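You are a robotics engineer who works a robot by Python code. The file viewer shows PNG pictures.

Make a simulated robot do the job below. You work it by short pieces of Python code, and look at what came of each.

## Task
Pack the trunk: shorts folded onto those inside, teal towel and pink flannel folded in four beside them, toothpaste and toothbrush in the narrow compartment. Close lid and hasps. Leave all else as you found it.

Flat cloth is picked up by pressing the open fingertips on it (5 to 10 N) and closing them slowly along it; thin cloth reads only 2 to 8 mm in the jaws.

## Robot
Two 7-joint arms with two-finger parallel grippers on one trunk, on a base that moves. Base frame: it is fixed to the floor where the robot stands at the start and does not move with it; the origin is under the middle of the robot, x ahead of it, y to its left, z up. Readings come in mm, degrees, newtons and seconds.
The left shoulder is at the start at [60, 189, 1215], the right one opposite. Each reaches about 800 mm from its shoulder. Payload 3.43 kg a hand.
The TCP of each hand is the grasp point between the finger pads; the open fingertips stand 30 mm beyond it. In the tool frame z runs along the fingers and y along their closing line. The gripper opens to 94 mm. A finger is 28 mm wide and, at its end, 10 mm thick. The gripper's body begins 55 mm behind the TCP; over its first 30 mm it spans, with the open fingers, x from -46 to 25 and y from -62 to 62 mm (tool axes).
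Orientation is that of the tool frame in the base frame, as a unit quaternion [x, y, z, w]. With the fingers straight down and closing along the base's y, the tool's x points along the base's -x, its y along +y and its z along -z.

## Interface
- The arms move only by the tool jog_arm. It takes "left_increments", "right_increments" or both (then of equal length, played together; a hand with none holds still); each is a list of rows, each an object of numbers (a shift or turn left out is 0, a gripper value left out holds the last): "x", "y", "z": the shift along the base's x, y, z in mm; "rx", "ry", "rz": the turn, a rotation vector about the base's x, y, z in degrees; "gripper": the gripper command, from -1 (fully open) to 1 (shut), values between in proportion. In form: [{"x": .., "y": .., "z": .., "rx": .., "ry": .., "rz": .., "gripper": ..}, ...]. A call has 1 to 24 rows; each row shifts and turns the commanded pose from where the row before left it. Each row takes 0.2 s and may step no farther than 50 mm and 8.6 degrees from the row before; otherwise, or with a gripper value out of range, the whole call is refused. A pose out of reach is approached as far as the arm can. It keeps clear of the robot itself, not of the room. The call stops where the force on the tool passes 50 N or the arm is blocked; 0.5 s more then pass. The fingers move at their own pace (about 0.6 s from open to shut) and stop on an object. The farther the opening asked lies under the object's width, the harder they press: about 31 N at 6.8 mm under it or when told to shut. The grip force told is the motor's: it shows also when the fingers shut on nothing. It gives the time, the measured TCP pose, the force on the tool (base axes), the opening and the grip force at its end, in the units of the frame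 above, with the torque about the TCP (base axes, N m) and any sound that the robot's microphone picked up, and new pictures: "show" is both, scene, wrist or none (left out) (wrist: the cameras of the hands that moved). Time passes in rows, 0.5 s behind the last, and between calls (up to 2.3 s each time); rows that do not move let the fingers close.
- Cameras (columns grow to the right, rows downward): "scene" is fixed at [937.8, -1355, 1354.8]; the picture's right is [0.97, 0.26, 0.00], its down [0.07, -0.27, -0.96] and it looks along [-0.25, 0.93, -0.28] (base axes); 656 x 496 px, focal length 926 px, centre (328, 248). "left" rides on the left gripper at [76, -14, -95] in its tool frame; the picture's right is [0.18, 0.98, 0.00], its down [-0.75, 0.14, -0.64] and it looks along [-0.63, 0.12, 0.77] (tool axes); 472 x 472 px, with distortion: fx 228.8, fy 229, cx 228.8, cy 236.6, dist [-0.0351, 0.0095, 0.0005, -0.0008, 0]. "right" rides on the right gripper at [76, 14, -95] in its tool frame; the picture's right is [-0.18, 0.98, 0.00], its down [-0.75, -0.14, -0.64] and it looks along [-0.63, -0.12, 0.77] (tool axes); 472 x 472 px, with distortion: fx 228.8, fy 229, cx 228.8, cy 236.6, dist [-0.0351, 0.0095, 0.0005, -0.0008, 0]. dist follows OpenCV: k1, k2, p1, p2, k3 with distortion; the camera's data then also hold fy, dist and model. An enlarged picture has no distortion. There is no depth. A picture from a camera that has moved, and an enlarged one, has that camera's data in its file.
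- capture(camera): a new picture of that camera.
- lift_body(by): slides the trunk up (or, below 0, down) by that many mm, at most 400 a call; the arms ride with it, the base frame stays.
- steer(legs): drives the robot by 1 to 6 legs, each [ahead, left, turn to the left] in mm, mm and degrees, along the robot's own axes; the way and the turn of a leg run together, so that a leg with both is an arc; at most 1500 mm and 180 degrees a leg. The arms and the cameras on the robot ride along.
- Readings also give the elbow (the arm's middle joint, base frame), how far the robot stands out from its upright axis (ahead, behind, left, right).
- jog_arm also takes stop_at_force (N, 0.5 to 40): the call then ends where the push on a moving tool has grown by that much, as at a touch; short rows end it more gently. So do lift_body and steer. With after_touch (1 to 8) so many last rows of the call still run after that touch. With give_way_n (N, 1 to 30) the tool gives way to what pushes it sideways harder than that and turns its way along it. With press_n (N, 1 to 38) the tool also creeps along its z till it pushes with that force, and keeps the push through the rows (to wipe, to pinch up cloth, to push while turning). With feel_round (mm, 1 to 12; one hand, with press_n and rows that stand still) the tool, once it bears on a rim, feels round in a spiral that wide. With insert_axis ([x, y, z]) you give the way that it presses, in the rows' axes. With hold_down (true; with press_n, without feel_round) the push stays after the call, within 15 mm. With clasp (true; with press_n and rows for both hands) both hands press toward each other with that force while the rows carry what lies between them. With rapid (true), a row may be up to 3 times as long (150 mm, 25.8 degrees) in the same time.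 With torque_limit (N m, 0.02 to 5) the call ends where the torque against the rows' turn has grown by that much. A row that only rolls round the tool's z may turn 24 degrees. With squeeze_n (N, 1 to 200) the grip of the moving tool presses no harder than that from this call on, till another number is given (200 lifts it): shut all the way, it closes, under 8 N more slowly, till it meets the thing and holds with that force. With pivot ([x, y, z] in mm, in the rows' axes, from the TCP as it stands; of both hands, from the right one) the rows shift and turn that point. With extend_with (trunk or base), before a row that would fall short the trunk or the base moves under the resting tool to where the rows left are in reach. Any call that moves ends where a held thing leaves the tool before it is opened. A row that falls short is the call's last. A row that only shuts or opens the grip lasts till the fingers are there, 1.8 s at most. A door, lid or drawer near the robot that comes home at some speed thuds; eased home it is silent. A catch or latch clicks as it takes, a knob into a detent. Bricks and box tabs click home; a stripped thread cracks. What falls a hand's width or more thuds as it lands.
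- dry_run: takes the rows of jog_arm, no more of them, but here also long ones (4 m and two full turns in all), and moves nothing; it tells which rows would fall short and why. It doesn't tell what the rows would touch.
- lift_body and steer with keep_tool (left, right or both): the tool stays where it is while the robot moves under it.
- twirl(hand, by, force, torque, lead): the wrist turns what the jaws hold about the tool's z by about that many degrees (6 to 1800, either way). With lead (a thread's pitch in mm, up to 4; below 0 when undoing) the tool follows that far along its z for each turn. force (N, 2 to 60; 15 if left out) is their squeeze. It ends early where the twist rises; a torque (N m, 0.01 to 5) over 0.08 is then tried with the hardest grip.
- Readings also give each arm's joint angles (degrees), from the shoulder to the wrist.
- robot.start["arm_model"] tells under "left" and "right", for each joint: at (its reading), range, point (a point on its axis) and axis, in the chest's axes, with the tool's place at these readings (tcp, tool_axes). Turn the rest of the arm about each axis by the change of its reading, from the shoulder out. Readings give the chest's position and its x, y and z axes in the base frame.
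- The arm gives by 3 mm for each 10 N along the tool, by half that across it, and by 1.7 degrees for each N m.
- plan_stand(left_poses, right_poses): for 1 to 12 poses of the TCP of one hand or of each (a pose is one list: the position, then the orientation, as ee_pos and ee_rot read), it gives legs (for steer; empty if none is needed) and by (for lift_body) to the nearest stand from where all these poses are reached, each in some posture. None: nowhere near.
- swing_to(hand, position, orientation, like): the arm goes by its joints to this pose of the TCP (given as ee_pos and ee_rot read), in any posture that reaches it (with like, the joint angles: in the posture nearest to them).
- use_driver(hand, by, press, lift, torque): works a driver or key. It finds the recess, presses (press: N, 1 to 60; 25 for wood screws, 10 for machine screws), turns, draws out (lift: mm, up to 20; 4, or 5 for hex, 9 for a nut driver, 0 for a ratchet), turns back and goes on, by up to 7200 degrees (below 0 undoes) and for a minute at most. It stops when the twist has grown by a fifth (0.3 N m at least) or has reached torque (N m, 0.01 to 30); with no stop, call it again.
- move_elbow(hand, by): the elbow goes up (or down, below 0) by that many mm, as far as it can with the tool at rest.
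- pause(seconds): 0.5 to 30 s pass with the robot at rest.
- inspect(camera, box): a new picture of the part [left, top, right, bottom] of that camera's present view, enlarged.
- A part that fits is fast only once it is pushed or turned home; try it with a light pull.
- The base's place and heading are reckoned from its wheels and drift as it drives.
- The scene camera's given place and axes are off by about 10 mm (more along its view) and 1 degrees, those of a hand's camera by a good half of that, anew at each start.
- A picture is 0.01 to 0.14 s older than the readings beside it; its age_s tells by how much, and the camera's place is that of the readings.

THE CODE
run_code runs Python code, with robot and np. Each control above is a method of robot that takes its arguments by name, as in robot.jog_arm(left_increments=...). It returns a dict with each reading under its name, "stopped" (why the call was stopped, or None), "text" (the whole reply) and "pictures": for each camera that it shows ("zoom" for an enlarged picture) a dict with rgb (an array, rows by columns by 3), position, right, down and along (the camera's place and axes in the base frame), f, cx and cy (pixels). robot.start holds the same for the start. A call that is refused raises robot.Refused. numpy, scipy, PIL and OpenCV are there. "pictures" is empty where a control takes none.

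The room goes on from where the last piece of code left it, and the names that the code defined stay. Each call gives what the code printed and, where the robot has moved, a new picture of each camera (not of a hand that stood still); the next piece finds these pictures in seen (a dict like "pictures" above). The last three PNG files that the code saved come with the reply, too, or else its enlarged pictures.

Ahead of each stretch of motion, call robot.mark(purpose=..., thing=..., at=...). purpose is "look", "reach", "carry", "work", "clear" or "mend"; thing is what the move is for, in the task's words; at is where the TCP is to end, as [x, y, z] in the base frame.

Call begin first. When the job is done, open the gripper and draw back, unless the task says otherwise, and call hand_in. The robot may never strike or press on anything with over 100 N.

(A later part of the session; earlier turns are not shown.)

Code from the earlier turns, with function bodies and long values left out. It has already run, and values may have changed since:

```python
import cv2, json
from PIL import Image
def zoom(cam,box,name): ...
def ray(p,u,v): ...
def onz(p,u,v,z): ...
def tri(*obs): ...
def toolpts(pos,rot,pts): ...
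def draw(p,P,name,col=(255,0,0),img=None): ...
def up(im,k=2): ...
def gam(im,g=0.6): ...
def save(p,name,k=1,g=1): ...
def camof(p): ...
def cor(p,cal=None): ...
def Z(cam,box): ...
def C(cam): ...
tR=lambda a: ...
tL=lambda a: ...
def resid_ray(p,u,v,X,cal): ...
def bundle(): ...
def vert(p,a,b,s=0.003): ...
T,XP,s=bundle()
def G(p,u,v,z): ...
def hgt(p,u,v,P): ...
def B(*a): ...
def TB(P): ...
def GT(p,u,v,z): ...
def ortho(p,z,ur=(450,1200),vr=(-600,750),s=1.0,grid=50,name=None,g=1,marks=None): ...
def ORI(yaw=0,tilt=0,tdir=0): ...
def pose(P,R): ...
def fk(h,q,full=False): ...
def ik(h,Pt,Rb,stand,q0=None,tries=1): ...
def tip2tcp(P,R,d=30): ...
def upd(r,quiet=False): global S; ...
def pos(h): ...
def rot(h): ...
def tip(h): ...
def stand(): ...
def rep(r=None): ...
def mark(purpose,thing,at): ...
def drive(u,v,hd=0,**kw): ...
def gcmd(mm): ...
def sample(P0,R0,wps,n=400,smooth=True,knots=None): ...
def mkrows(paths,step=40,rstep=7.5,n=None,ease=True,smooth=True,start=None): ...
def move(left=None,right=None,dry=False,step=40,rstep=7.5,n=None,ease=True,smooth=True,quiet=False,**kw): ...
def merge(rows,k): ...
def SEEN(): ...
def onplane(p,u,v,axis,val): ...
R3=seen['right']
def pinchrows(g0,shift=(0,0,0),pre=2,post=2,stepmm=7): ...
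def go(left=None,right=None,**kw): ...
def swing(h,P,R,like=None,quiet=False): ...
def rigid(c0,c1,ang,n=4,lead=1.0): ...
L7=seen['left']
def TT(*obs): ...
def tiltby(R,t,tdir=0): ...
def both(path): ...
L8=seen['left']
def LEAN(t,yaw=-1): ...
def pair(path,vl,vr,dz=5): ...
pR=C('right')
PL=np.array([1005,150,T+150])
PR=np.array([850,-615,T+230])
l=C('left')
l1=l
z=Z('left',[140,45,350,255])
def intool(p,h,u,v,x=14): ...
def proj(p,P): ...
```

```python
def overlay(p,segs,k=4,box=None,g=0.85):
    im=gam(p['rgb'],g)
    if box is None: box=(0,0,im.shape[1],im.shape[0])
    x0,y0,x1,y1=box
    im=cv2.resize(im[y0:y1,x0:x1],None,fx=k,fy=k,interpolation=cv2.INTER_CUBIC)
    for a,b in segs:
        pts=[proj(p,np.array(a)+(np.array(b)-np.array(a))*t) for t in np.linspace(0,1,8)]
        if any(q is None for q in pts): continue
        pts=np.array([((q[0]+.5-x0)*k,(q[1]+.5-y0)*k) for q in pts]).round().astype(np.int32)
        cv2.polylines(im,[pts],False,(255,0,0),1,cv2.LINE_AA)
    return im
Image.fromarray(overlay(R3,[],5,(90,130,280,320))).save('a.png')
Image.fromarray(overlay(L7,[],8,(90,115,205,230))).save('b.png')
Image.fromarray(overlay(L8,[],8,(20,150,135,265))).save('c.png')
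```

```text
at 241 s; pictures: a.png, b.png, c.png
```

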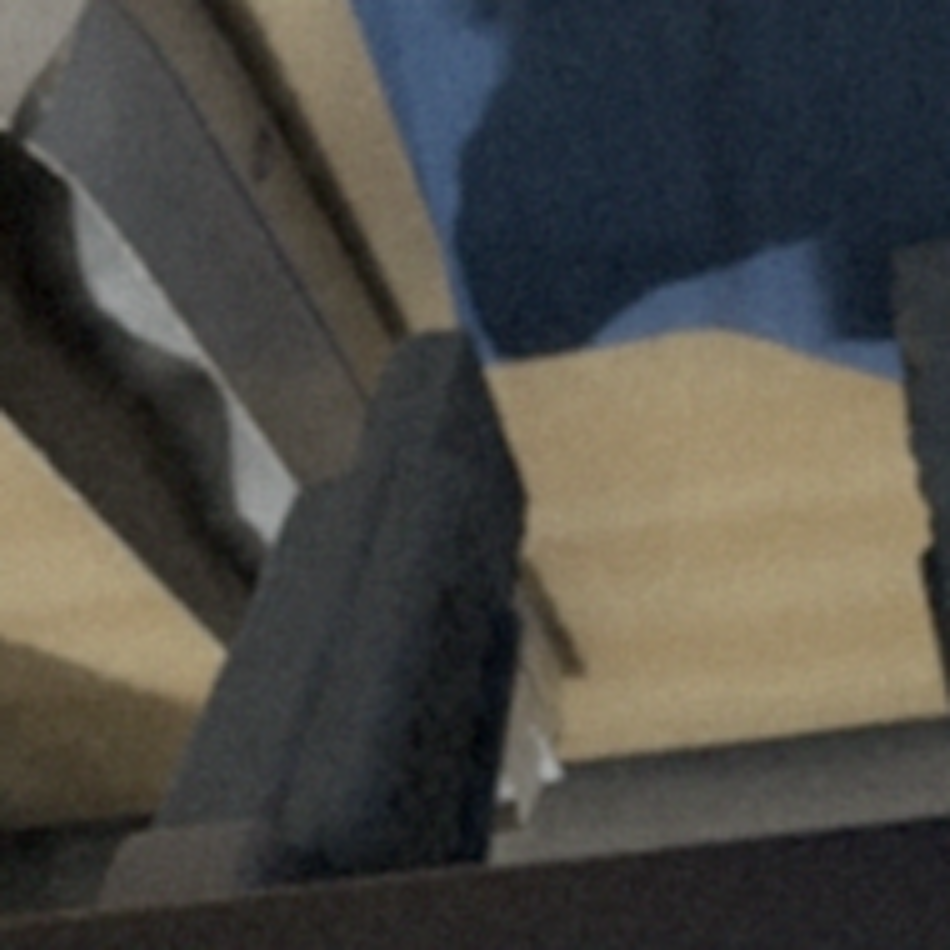

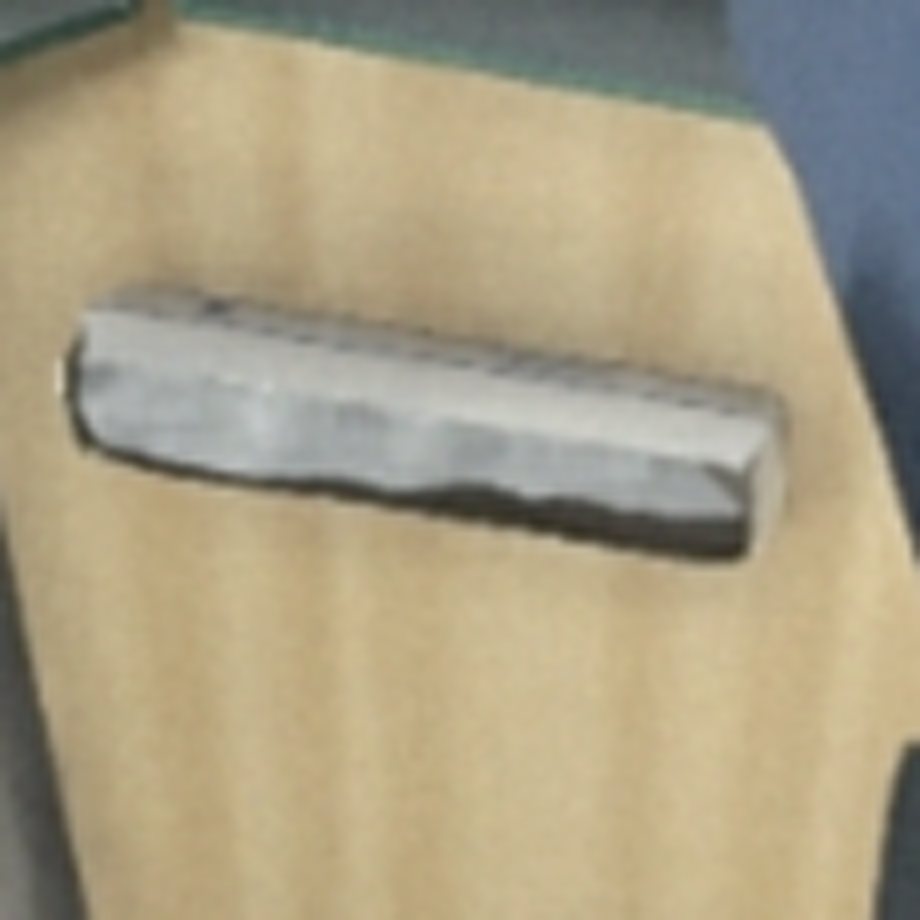

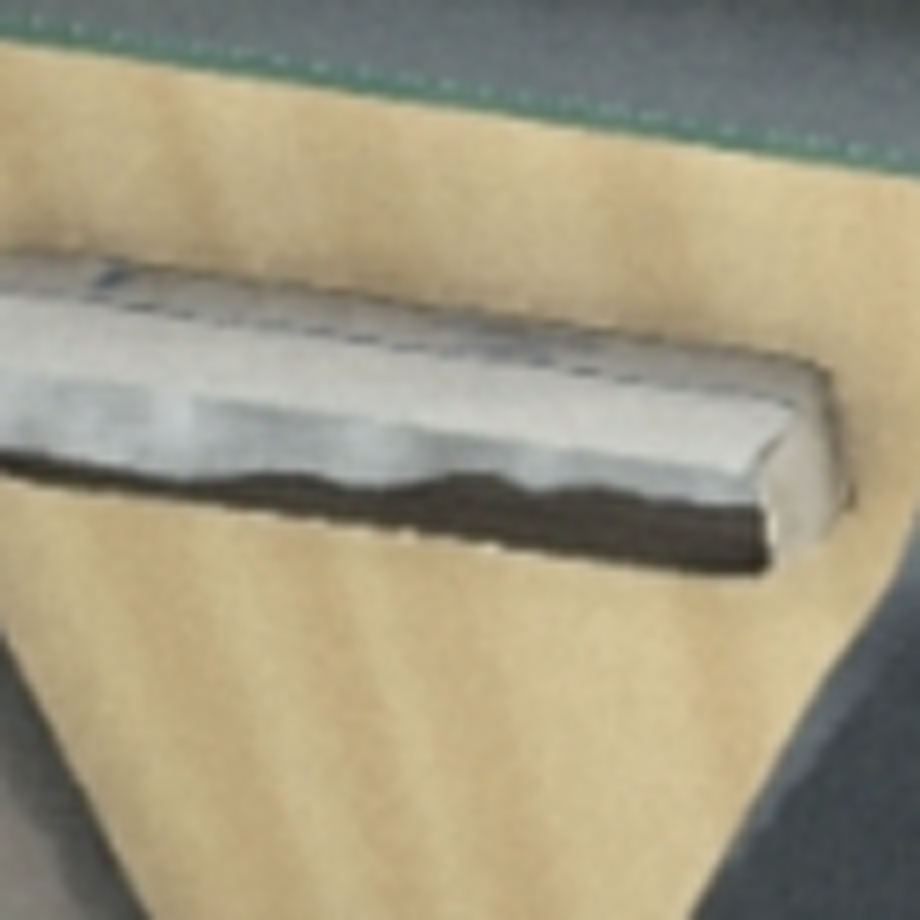

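```python
for p,(x0,y0),pts in [(L8,(20,150),[(400,300),(400,338),(400,420),(400,527)]),(L7,(90,115),[(500,345),(500,372),(500,425),(500,522)])]:
    q=[(x0+a/8-.5,y0+b/8-.5) for a,b in pts]
    b0=GT(p,*q[0],T);print('base',np.round(b0-[0,0,T]))
    print(' mid',np.round(onplane(p,*q[1],1,b0[1])-[0,0,T]),'rim',np.round(onplane(p,*q[2],1,b0[1]+5)-[0,0,T]),'far rim',np.round(onplane(p,*q[3],1,b0[1]+35)-[0,0,T]))
```

```text
base [1042.  126.    0.]
 mid [1034.  126.   15.] rim [1024.  131.   37.] far rim [1032.  161.   36.]
base [1024.  125.    0.]
 mid [1020.  125.   17.] rim [1015.  130.   37.] far rim [1016.  160.   33.]
at 241 s; pictures: none, as the robot has not moved
```

```python
R=ORI(2.3);P=np.array([1030,158.5,T+39])
mark('reach','toothpaste',P)
r=go(left=[((1026,158,T+95),R,62),(P,R,62)],step=32)
l2=C('left'); save(l2,'l.png',2,0.9)
```

```text
left tcp [1030.8  160.1  818.3] z [0.0, 0.0, -1.0] y [-0.04, 1.0, 0.0] F [-0.2  0.   0.4] gap 62.0 grip 0.0 q [19, 94, 7, 35, 0, 44, -17]
right tcp [ 850.2 -615.8 1008.5] z [-0.01, 0.0, -1.0] y [0.17, 0.98, -0.0] F [0.1 0.3 0.2] gap 34.3 grip 0.2 q [36, 36, 23, 98, 0, 23, -26]
stand [ 479.1 -202.8    0.1 1271.5] t 243.4
  | left joints allow a turn about the tool's z of: [150.0, -190.0] | stops so far: 1
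at 243 s; pictures: scene, left, l.png
```

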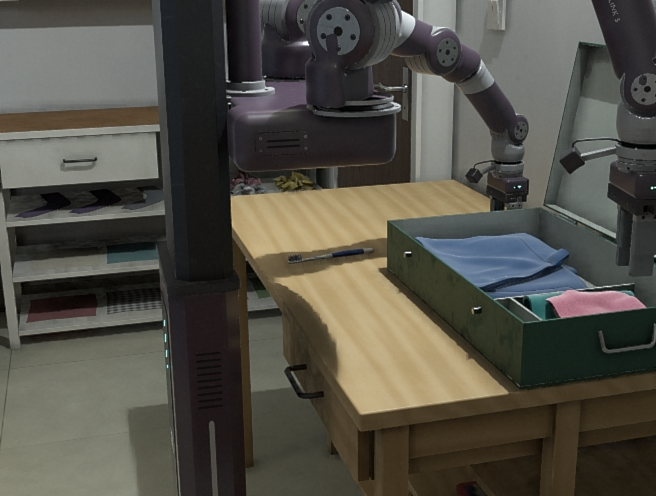

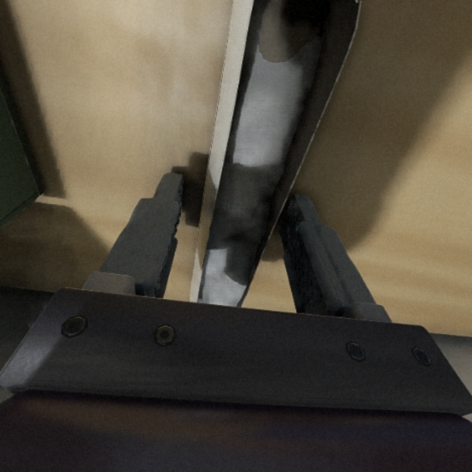

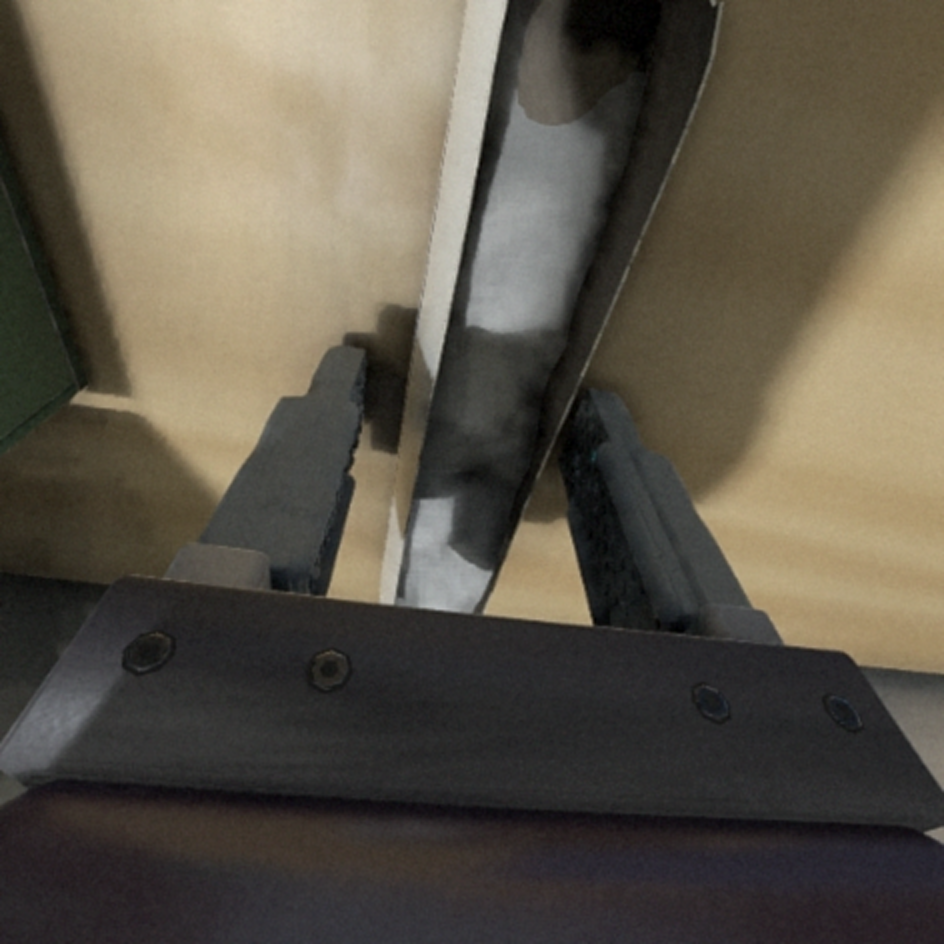

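```python
r=upd(robot.jog_arm(left_increments=[{'gripper':1.0}],squeeze_n=8))
l3=C('left'); save(l3,'l.png',2,0.9)
```

```text
left tcp [1030.9  160.2  818.7] z [0.0, 0.0, -1.0] y [-0.04, 1.0, 0.0] F [-0.4  0.9  0.4] gap 41.6 grip 7.3 q [19, 94, 7, 35, 0, 44, -17]
right tcp [ 850.1 -615.6 1008.6] z [-0.01, 0.0, -1.0] y [0.17, 0.98, -0.0] F [0.2 0.5 0. ] gap 34.3 grip 0.0 q [36, 36, 23, 98, 0, 23, -26]
stand [ 479.1 -202.8    0.1 1271.5] t 245.2
  | left joints allow a turn about the tool's z of: [150.0, -190.0] | stops so far: 1
at 245 s; pictures: scene, left, l.png
```

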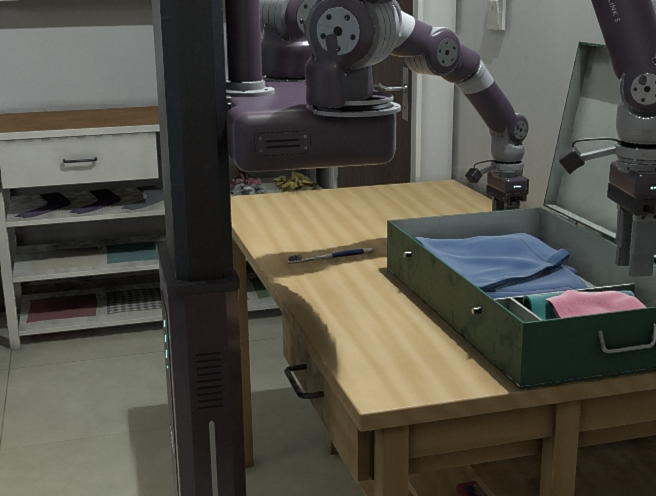

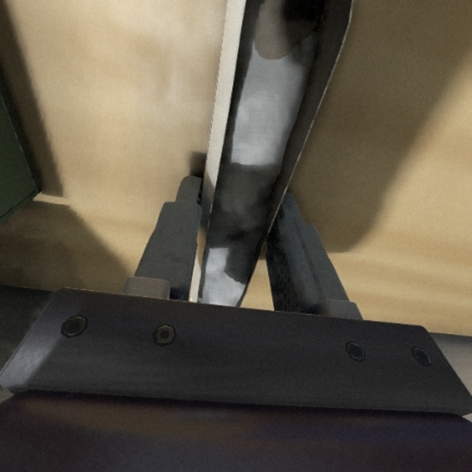

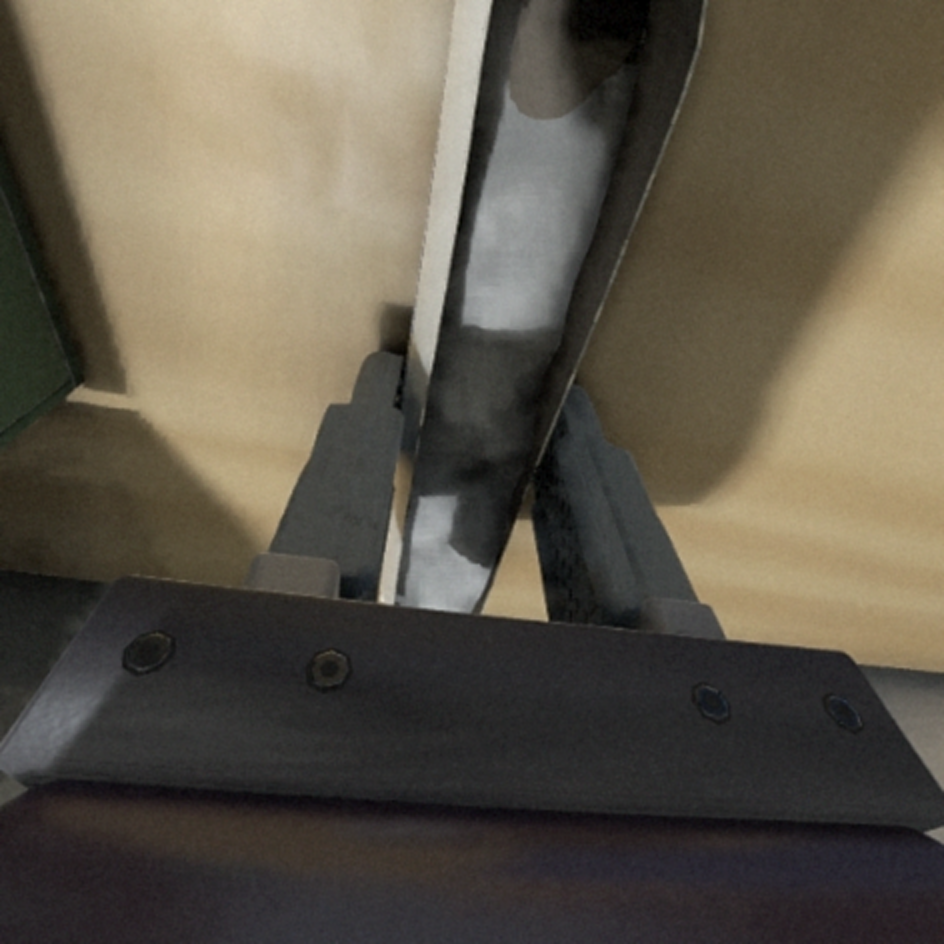

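```python
Pe=np.array([785,-410,T+165])
mark('carry','toothpaste',Pe)
r=go(left=[((1018,156,T+110),ORI(2)),((945,70,T+180),ORI(-15)),((830,-230,T+182),ORI(-68)),(Pe,ORI(-89))],step=42)
l4=C('left'); save(l4,'l.png',2,0.8)
s=Z('scene',[450,200,656,355]); save(s,'s.png',1,0.8)
r4=C('right')
ortho(l4,T+53,(680,900),(-580,-250),2.8,50,'o.png',0.75)
```

```text
left tcp [ 784.2 -410.1  944.2] z [-0.0, -0.0, -1.0] y [1.0, 0.02, -0.0] F [ 0.   0.2 -1.4] gap 41.2 grip 7.2 q [-58, 55, 24, 69, 0, 32, -31]
right tcp [ 850.2 -616.3 1008.3] z [-0.01, 0.0, -1.0] y [0.17, 0.98, -0.0] F [-0.1  0.4 -0.1] gap 34.3 grip 0.0 q [36, 36, 23, 98, 0, 23, -25]
stand [ 479.1 -202.8    0.1 1271.4] t 249.4
  | left joints allow a turn about the tool's z of: [140.0, -200.0] | stops so far: 1
at 249 s; pictures: scene, left, l.png, s.png, o.png
```

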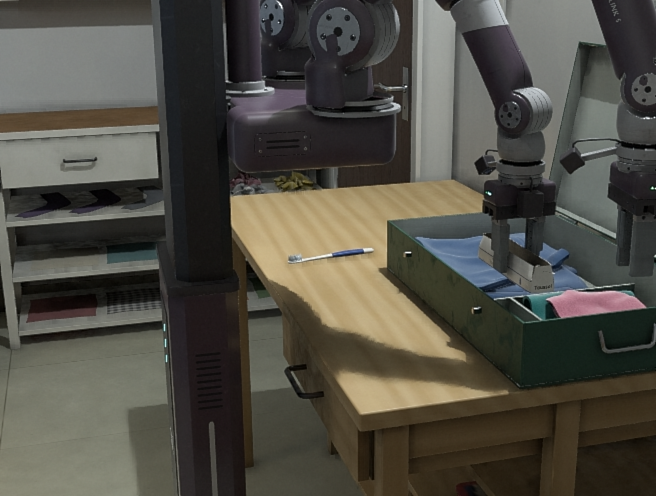

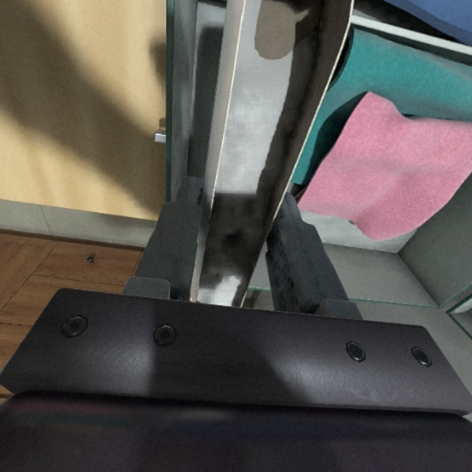

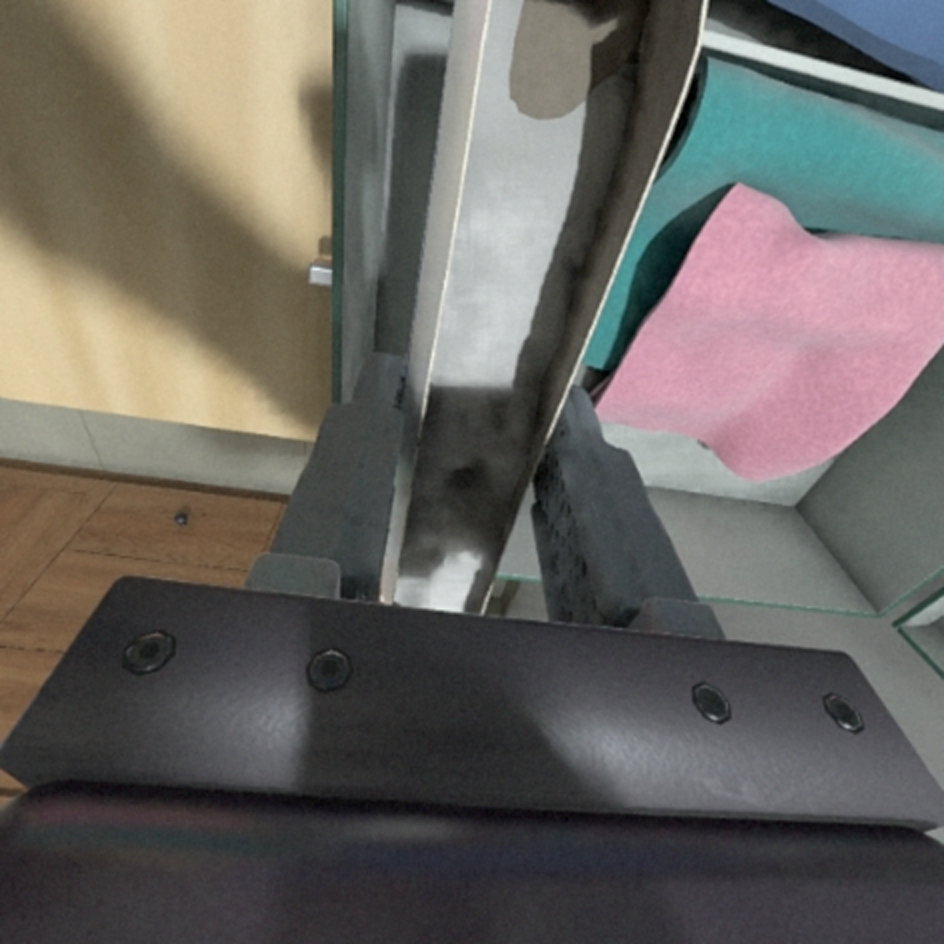

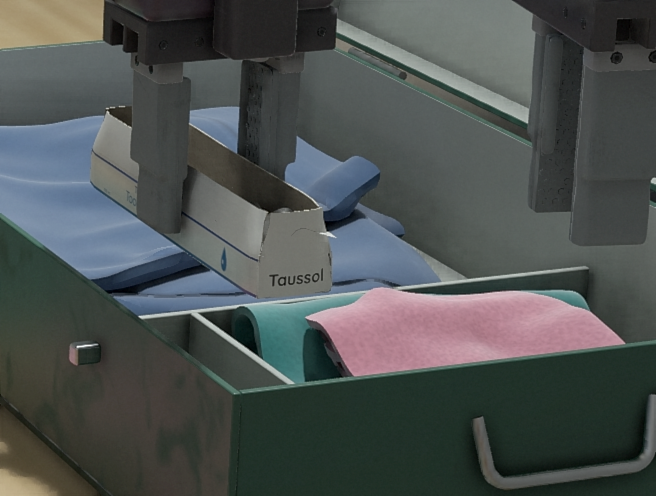

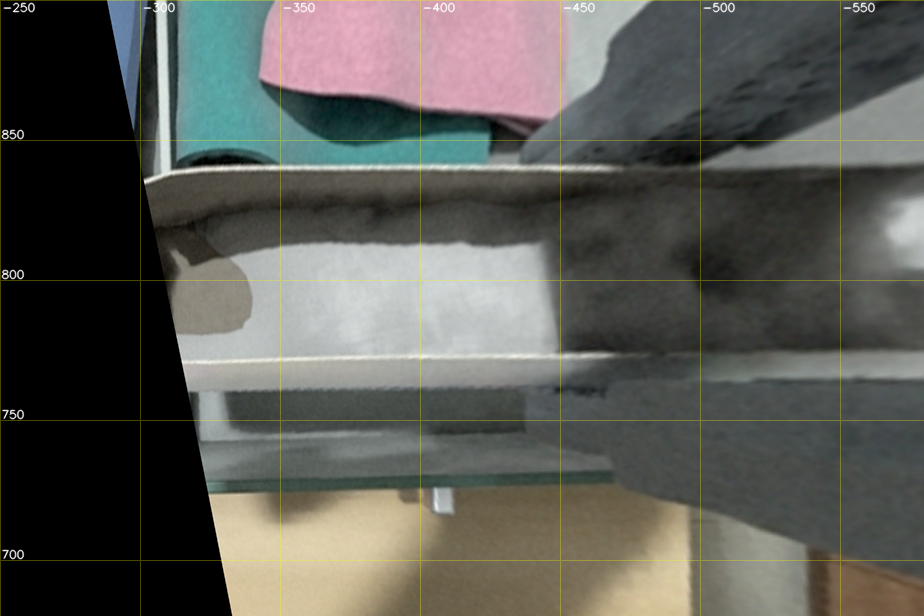

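```python
f=lambda p,pts,z:[np.round(GT(p,u/2-.25,v/2-.25,T+z)[:2],1).tolist() for u,v in pts]
print('front rim inner',f(l4,[(346,20),(342,380)],100),'outer',f(l4,[(334,20),(333,380)],100))
print('front floor line',f(l4,[(393,40),(374,330)],3))
print('main divider top',f(l4,[(710,45),(930,100)],53))
print('right rim',f(l4,[(510,578),(730,603),(870,612)],100),'right floor',f(l4,[(660,490),(797,505)],3))
print('staple',f(l4,[(310,263),(310,282),(332,263)],76))
save(r4,'r.png',2,0.75)
zr=Z('right',[290,0,472,182]);save(zr,'z.png',2,0.75)
ortho(pR,T+53,(700,1100),(-560,-250),2.4,50,'o.png',0.7)
```

```text
front rim inner [[737.3, -330.6], [740.5, -427.7]] outer [[734.5, -331.1], [737.3, -428.3]]
front floor line [[736.9, -327.5], [739.9, -449.9]]
main divider top [[842.1, -310.3], [922.6, -307.2]]
right rim [[832.7, -528.8], [962.6, -526.3], [1051.3, -518.5]] right floor [[954.9, -529.0], [1065.7, -521.8]]
staple [[723.0, -396.3], [723.0, -403.1], [730.8, -394.7]]
at 249 s; pictures: r.png, z.png, o.png
```

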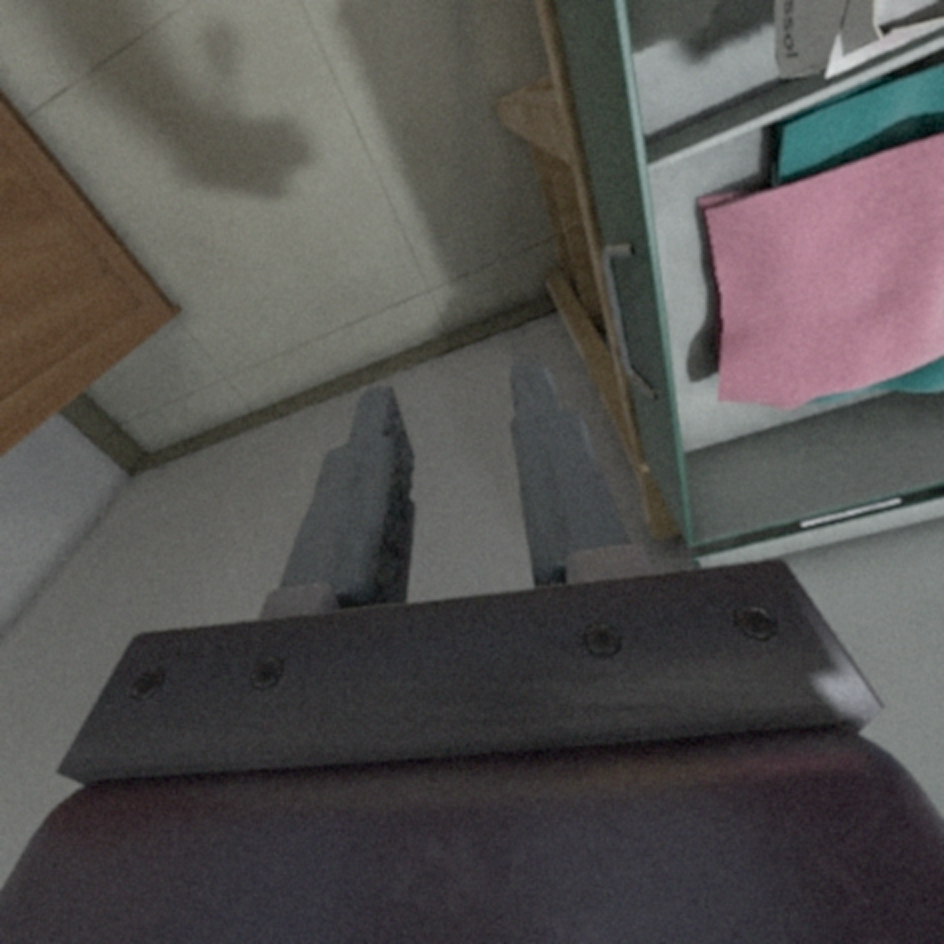

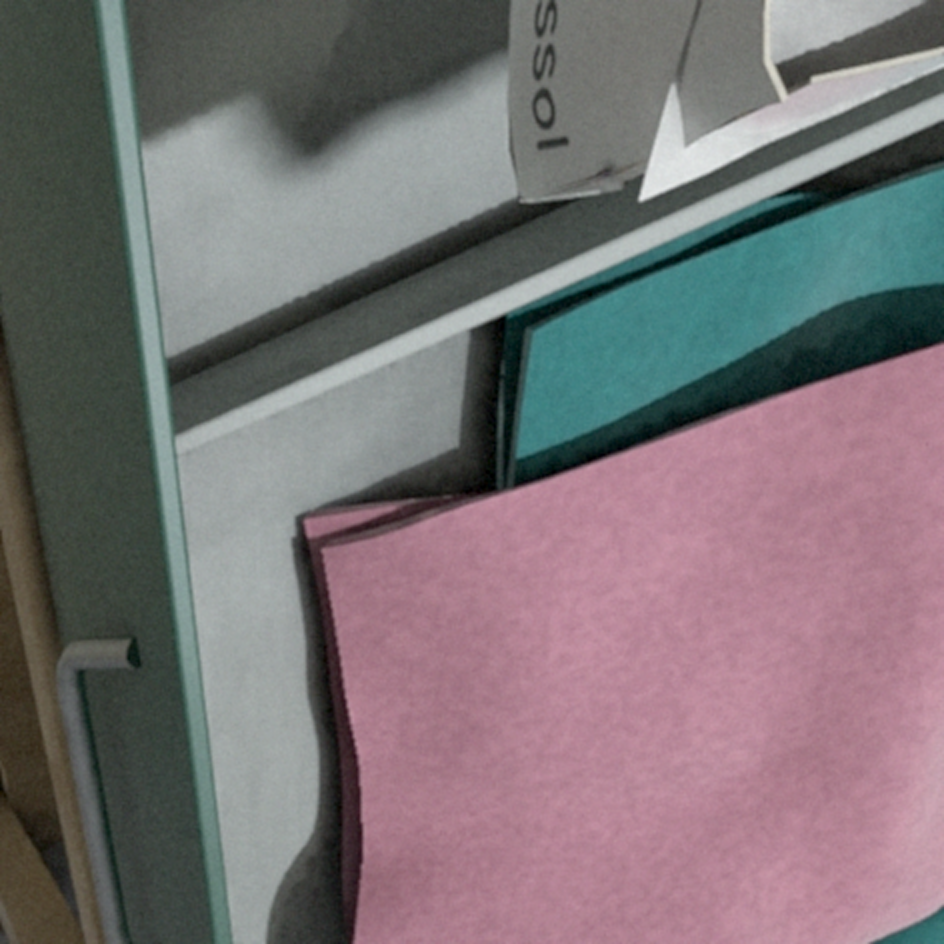

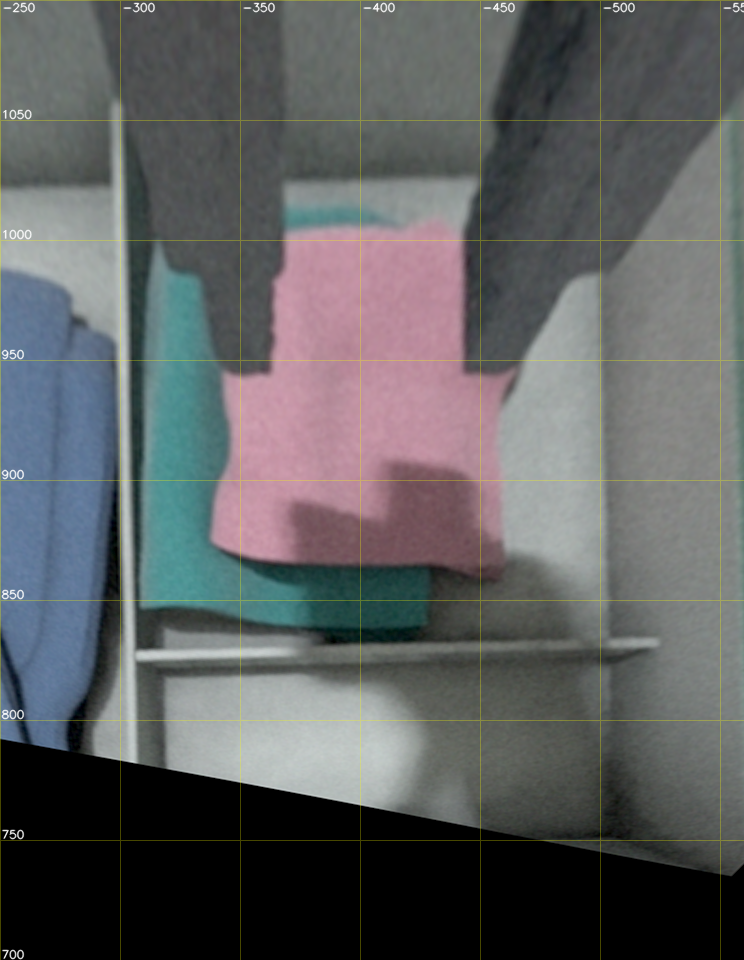

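```python
print('carton rear bottom corner',f(zr,[(520,203),(508,10)],126))
print('divider top front edge',f(zr,[(178,436),(600,245),(940,90)],53),'floor line',f(zr,[(175,385),(520,228)],3))
print('right rim inner',f(zr,[(128,10),(225,900)],100))
print(pos('left'))
```

```text
carton rear bottom corner [[808.5, -487.4], [789.1, -490.0]]
divider top front edge [[833.6, -508.9], [831.3, -435.1], [829.6, -383.8]] floor line [[833.9, -493.5], [832.3, -422.4]]
right rim inner [[772.5, -524.5], [908.5, -522.2]]
[ 784.2 -410.1  944.2]
at 249 s; pictures: none, as the robot has not moved
```

```python
R=ORI(-88.3)
Pe=np.array([796,-422,T+55])
mark('carry','toothpaste',Pe)
r=go(left=[((789,-421,T+130),R),((790,-422,T+98),R)],step=30,quiet=True)
r=go(left=[((791,-422,T+70),R),((795,-422,T+56),R)],step=10,stop_at_force=3)
l5=C('left'); save(l5,'l.png',2,0.8)
zr=Z('right',[290,0,472,182]);save(zr,'z.png',2,0.75)
s=Z('scene',[450,200,656,355]); save(s,'s.png',1,0.8)
```

```text
left tcp [ 795.  -422.4  834.7] z [0.0, -0.0, -1.0] y [1.0, 0.03, 0.0] F [-0.1  0.2 -1.5] gap 41.2 grip 7.5 q [-58, 78, 20, 51, 0, 32, -30]
right tcp [ 849.9 -616.6 1008.3] z [-0.01, 0.0, -1.0] y [0.17, 0.98, -0.0] F [ 0.1  0.4 -0.1] gap 34.3 grip 0.0 q [36, 36, 23, 98, 0, 23, -25]
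stand [ 479.2 -202.9    0.1 1271.4] t 253.0
  | left joints allow a turn about the tool's z of: [140.0, -200.0] | stops so far: 1
at 253 s; pictures: scene, left, l.png, z.png, s.png
```

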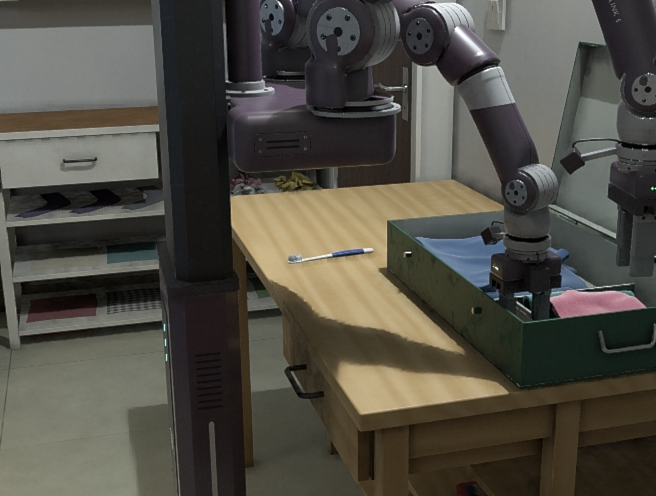

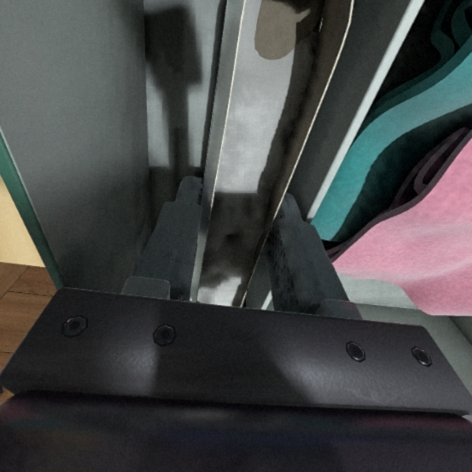

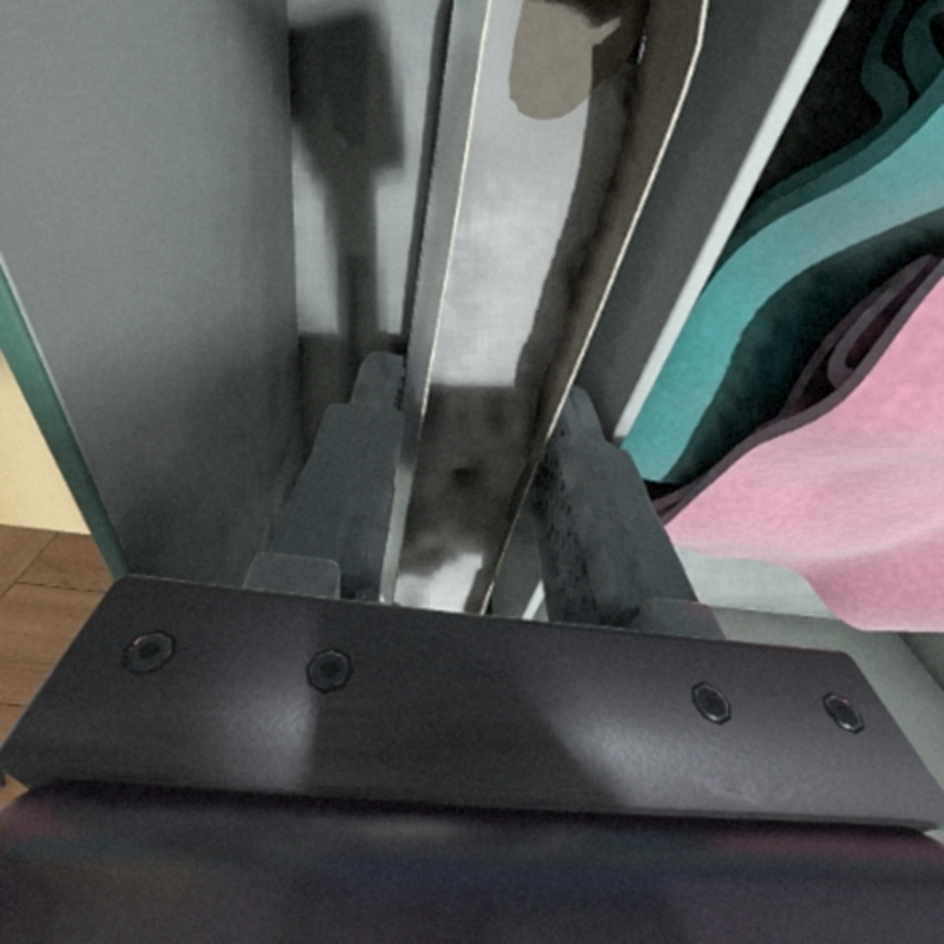

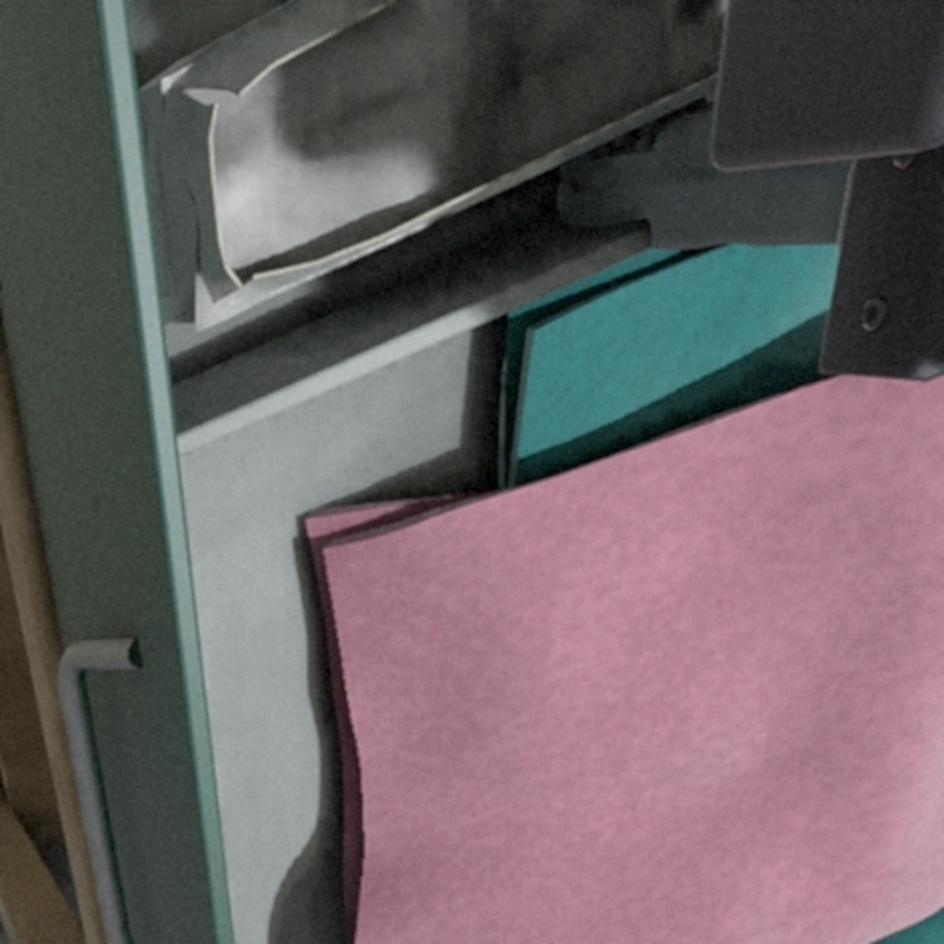

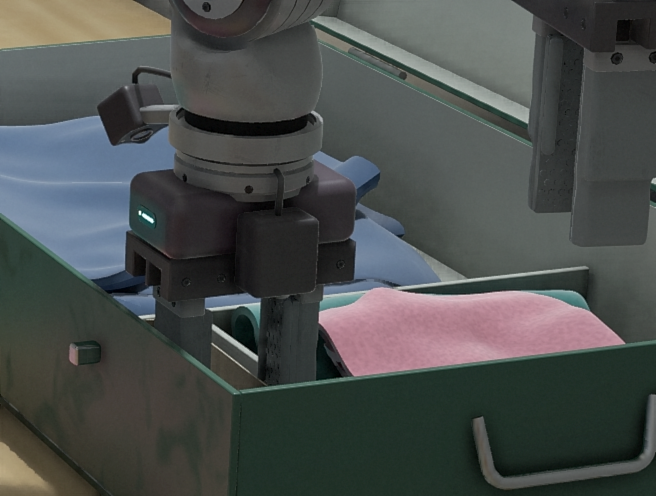

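```python
P0=pos('left');R=rot('left')
mark('clear','toothpaste',P0+[-2,0,110])
d=B([-1.5,0,0])
r=upd(robot.jog_arm(left_increments=[{'x':float(d[0]),'y':float(d[1]),'gripper':gcmd(47.5)},{}]))
r=go(left=[(P0+[-2,0,45],R),(P0+[-8,10,110],R)],step=36)
l6=C('left'); save(l6,'l.png',2,0.8)
ortho(l6,T+20,(700,900),(-560,-280),3.2,50,'o.png',0.75)
```

```text
left tcp [ 793.3 -422.4  834.9] z [0.0, 0.0, -1.0] y [1.0, 0.03, 0.0] F [-2.5 -0.4  0.5] gap 47.2 grip 0.0 q [-58, 78, 20, 51, 0, 32, -30]
right tcp [ 849.4 -616.7 1008.4] z [-0.01, 0.0, -1.0] y [0.17, 0.98, -0.0] F [ 0.2  0.6 -0.4] gap 34.3 grip 0.1 q [36, 36, 23, 98, 0, 23, -25]
stand [ 479.1 -202.8    0.1 1271.3] t 253.5
  | left joints allow a turn about the tool's z of: [140.0, -200.0] | stops so far: 1
left tcp [ 787.4 -411.7  945.2] z [0.0, 0.0, -1.0] y [1.0, 0.03, 0.0] F [-0.3  0.3  0.1] gap 47.5 grip 0.0 q [-58, 55, 24, 68, 0, 33, -30]
right tcp [ 849.9 -616.5 1008.4] z [-0.01, 0.0, -1.0] y [0.17, 0.98, -0.0] F [ 0.1  0.5 -0.1] gap 34.3 grip 0.0 q [36, 36, 23, 98, 0, 23, -25]
stand [ 479.1 -202.8    0.1 1271.3] t 255.5
  | left joints allow a turn about the tool's z of: [140.0, -200.0] | stops so far: 1
at 256 s; pictures: scene, left, l.png, o.png
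```

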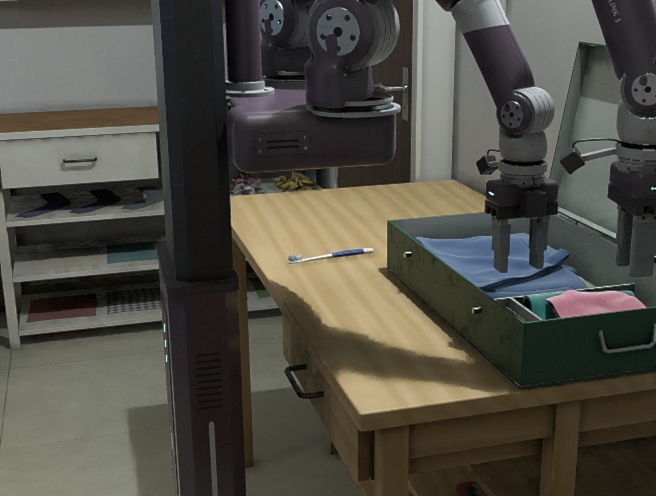

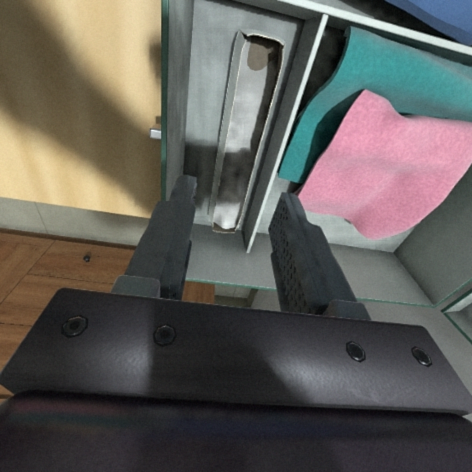

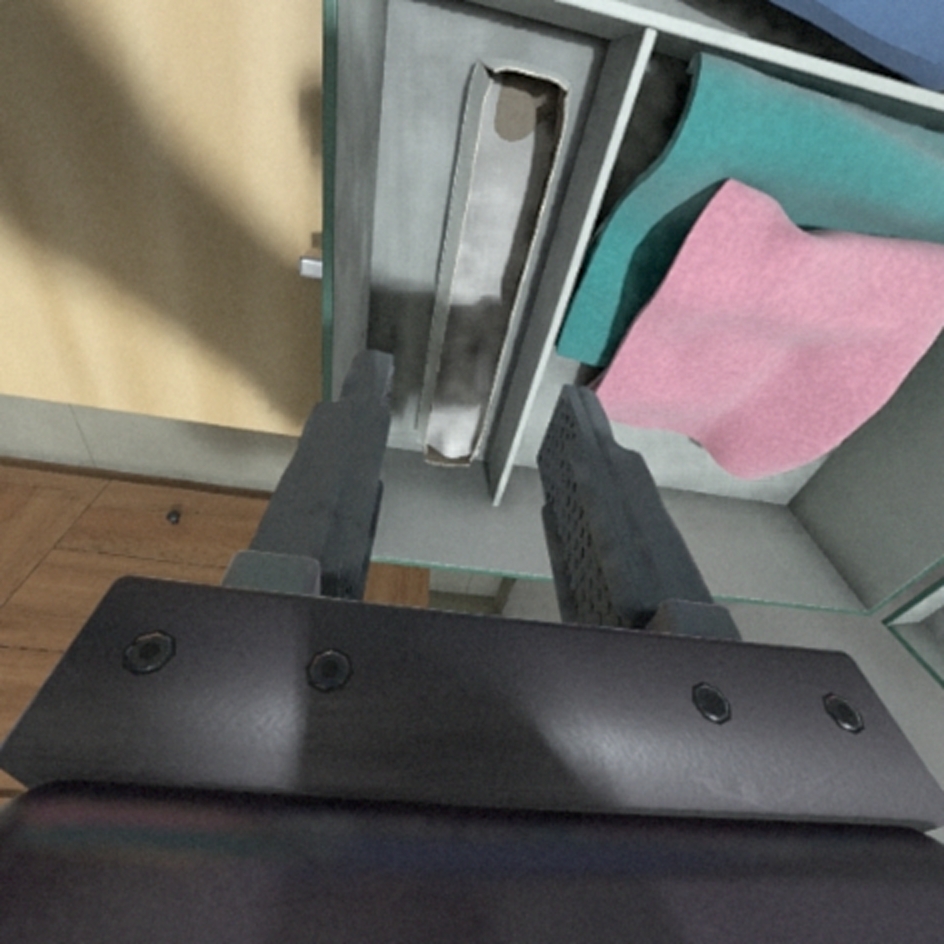

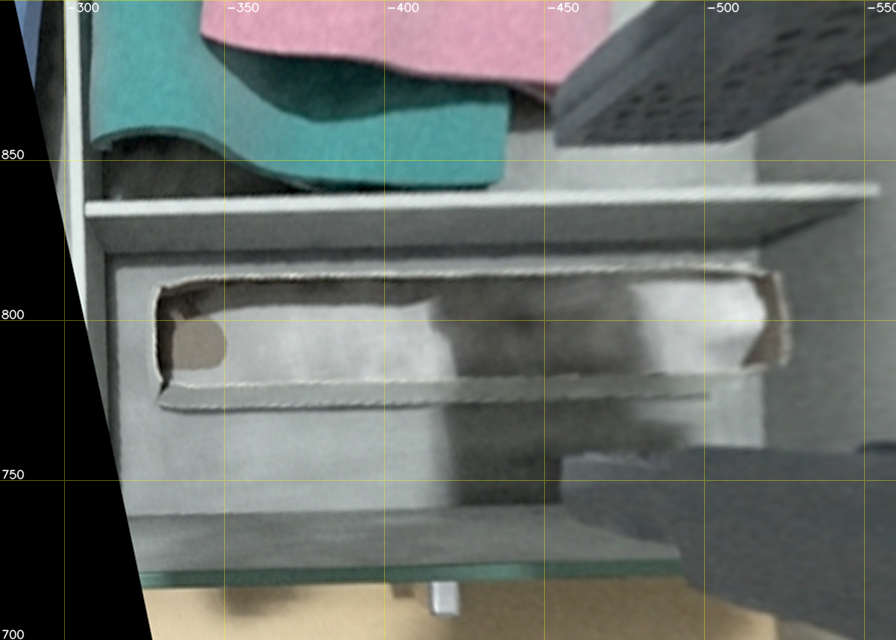

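```python
Pe=np.array([655,138,T+110])
mark('reach','toothbrush',Pe)
W=[((765,-250,T+172),ORI(-58),40),((705,20,T+165),ORI(-10),40),(Pe,ORI(5),40)]
r=go(left=W,step=45)
l7=C('left'); save(l7,'l.png',2,0.8)
ortho(l7,T+8,(530,780),(50,230),3.6,25,'o.png',0.8)
s=Z('scene',[275,225,395,285]); save(s,'s.png',1,0.8)
```

```text
left tcp [655.2 138.2 888.7] z [-0.0, -0.0, -1.0] y [-0.09, 1.0, -0.0] F [ 0.1  0.3 -0.1] gap 41.6 grip 0.1 q [52, 35, 57, 107, -1, -19, -46]
right tcp [ 850.  -615.4 1008.7] z [-0.01, 0.0, -1.0] y [0.17, 0.98, -0.0] F [ 0.2  0.3 -0.1] gap 34.3 grip 0.0 q [36, 35, 25, 96, 0, 23, -26]
stand [ 479.1 -202.8    0.1 1271.1] t 259.6
  | left joints allow a turn about the tool's z of: [120.0, -210.0] | stops so far: 1
at 260 s; pictures: scene, left, l.png, o.png, s.png
```

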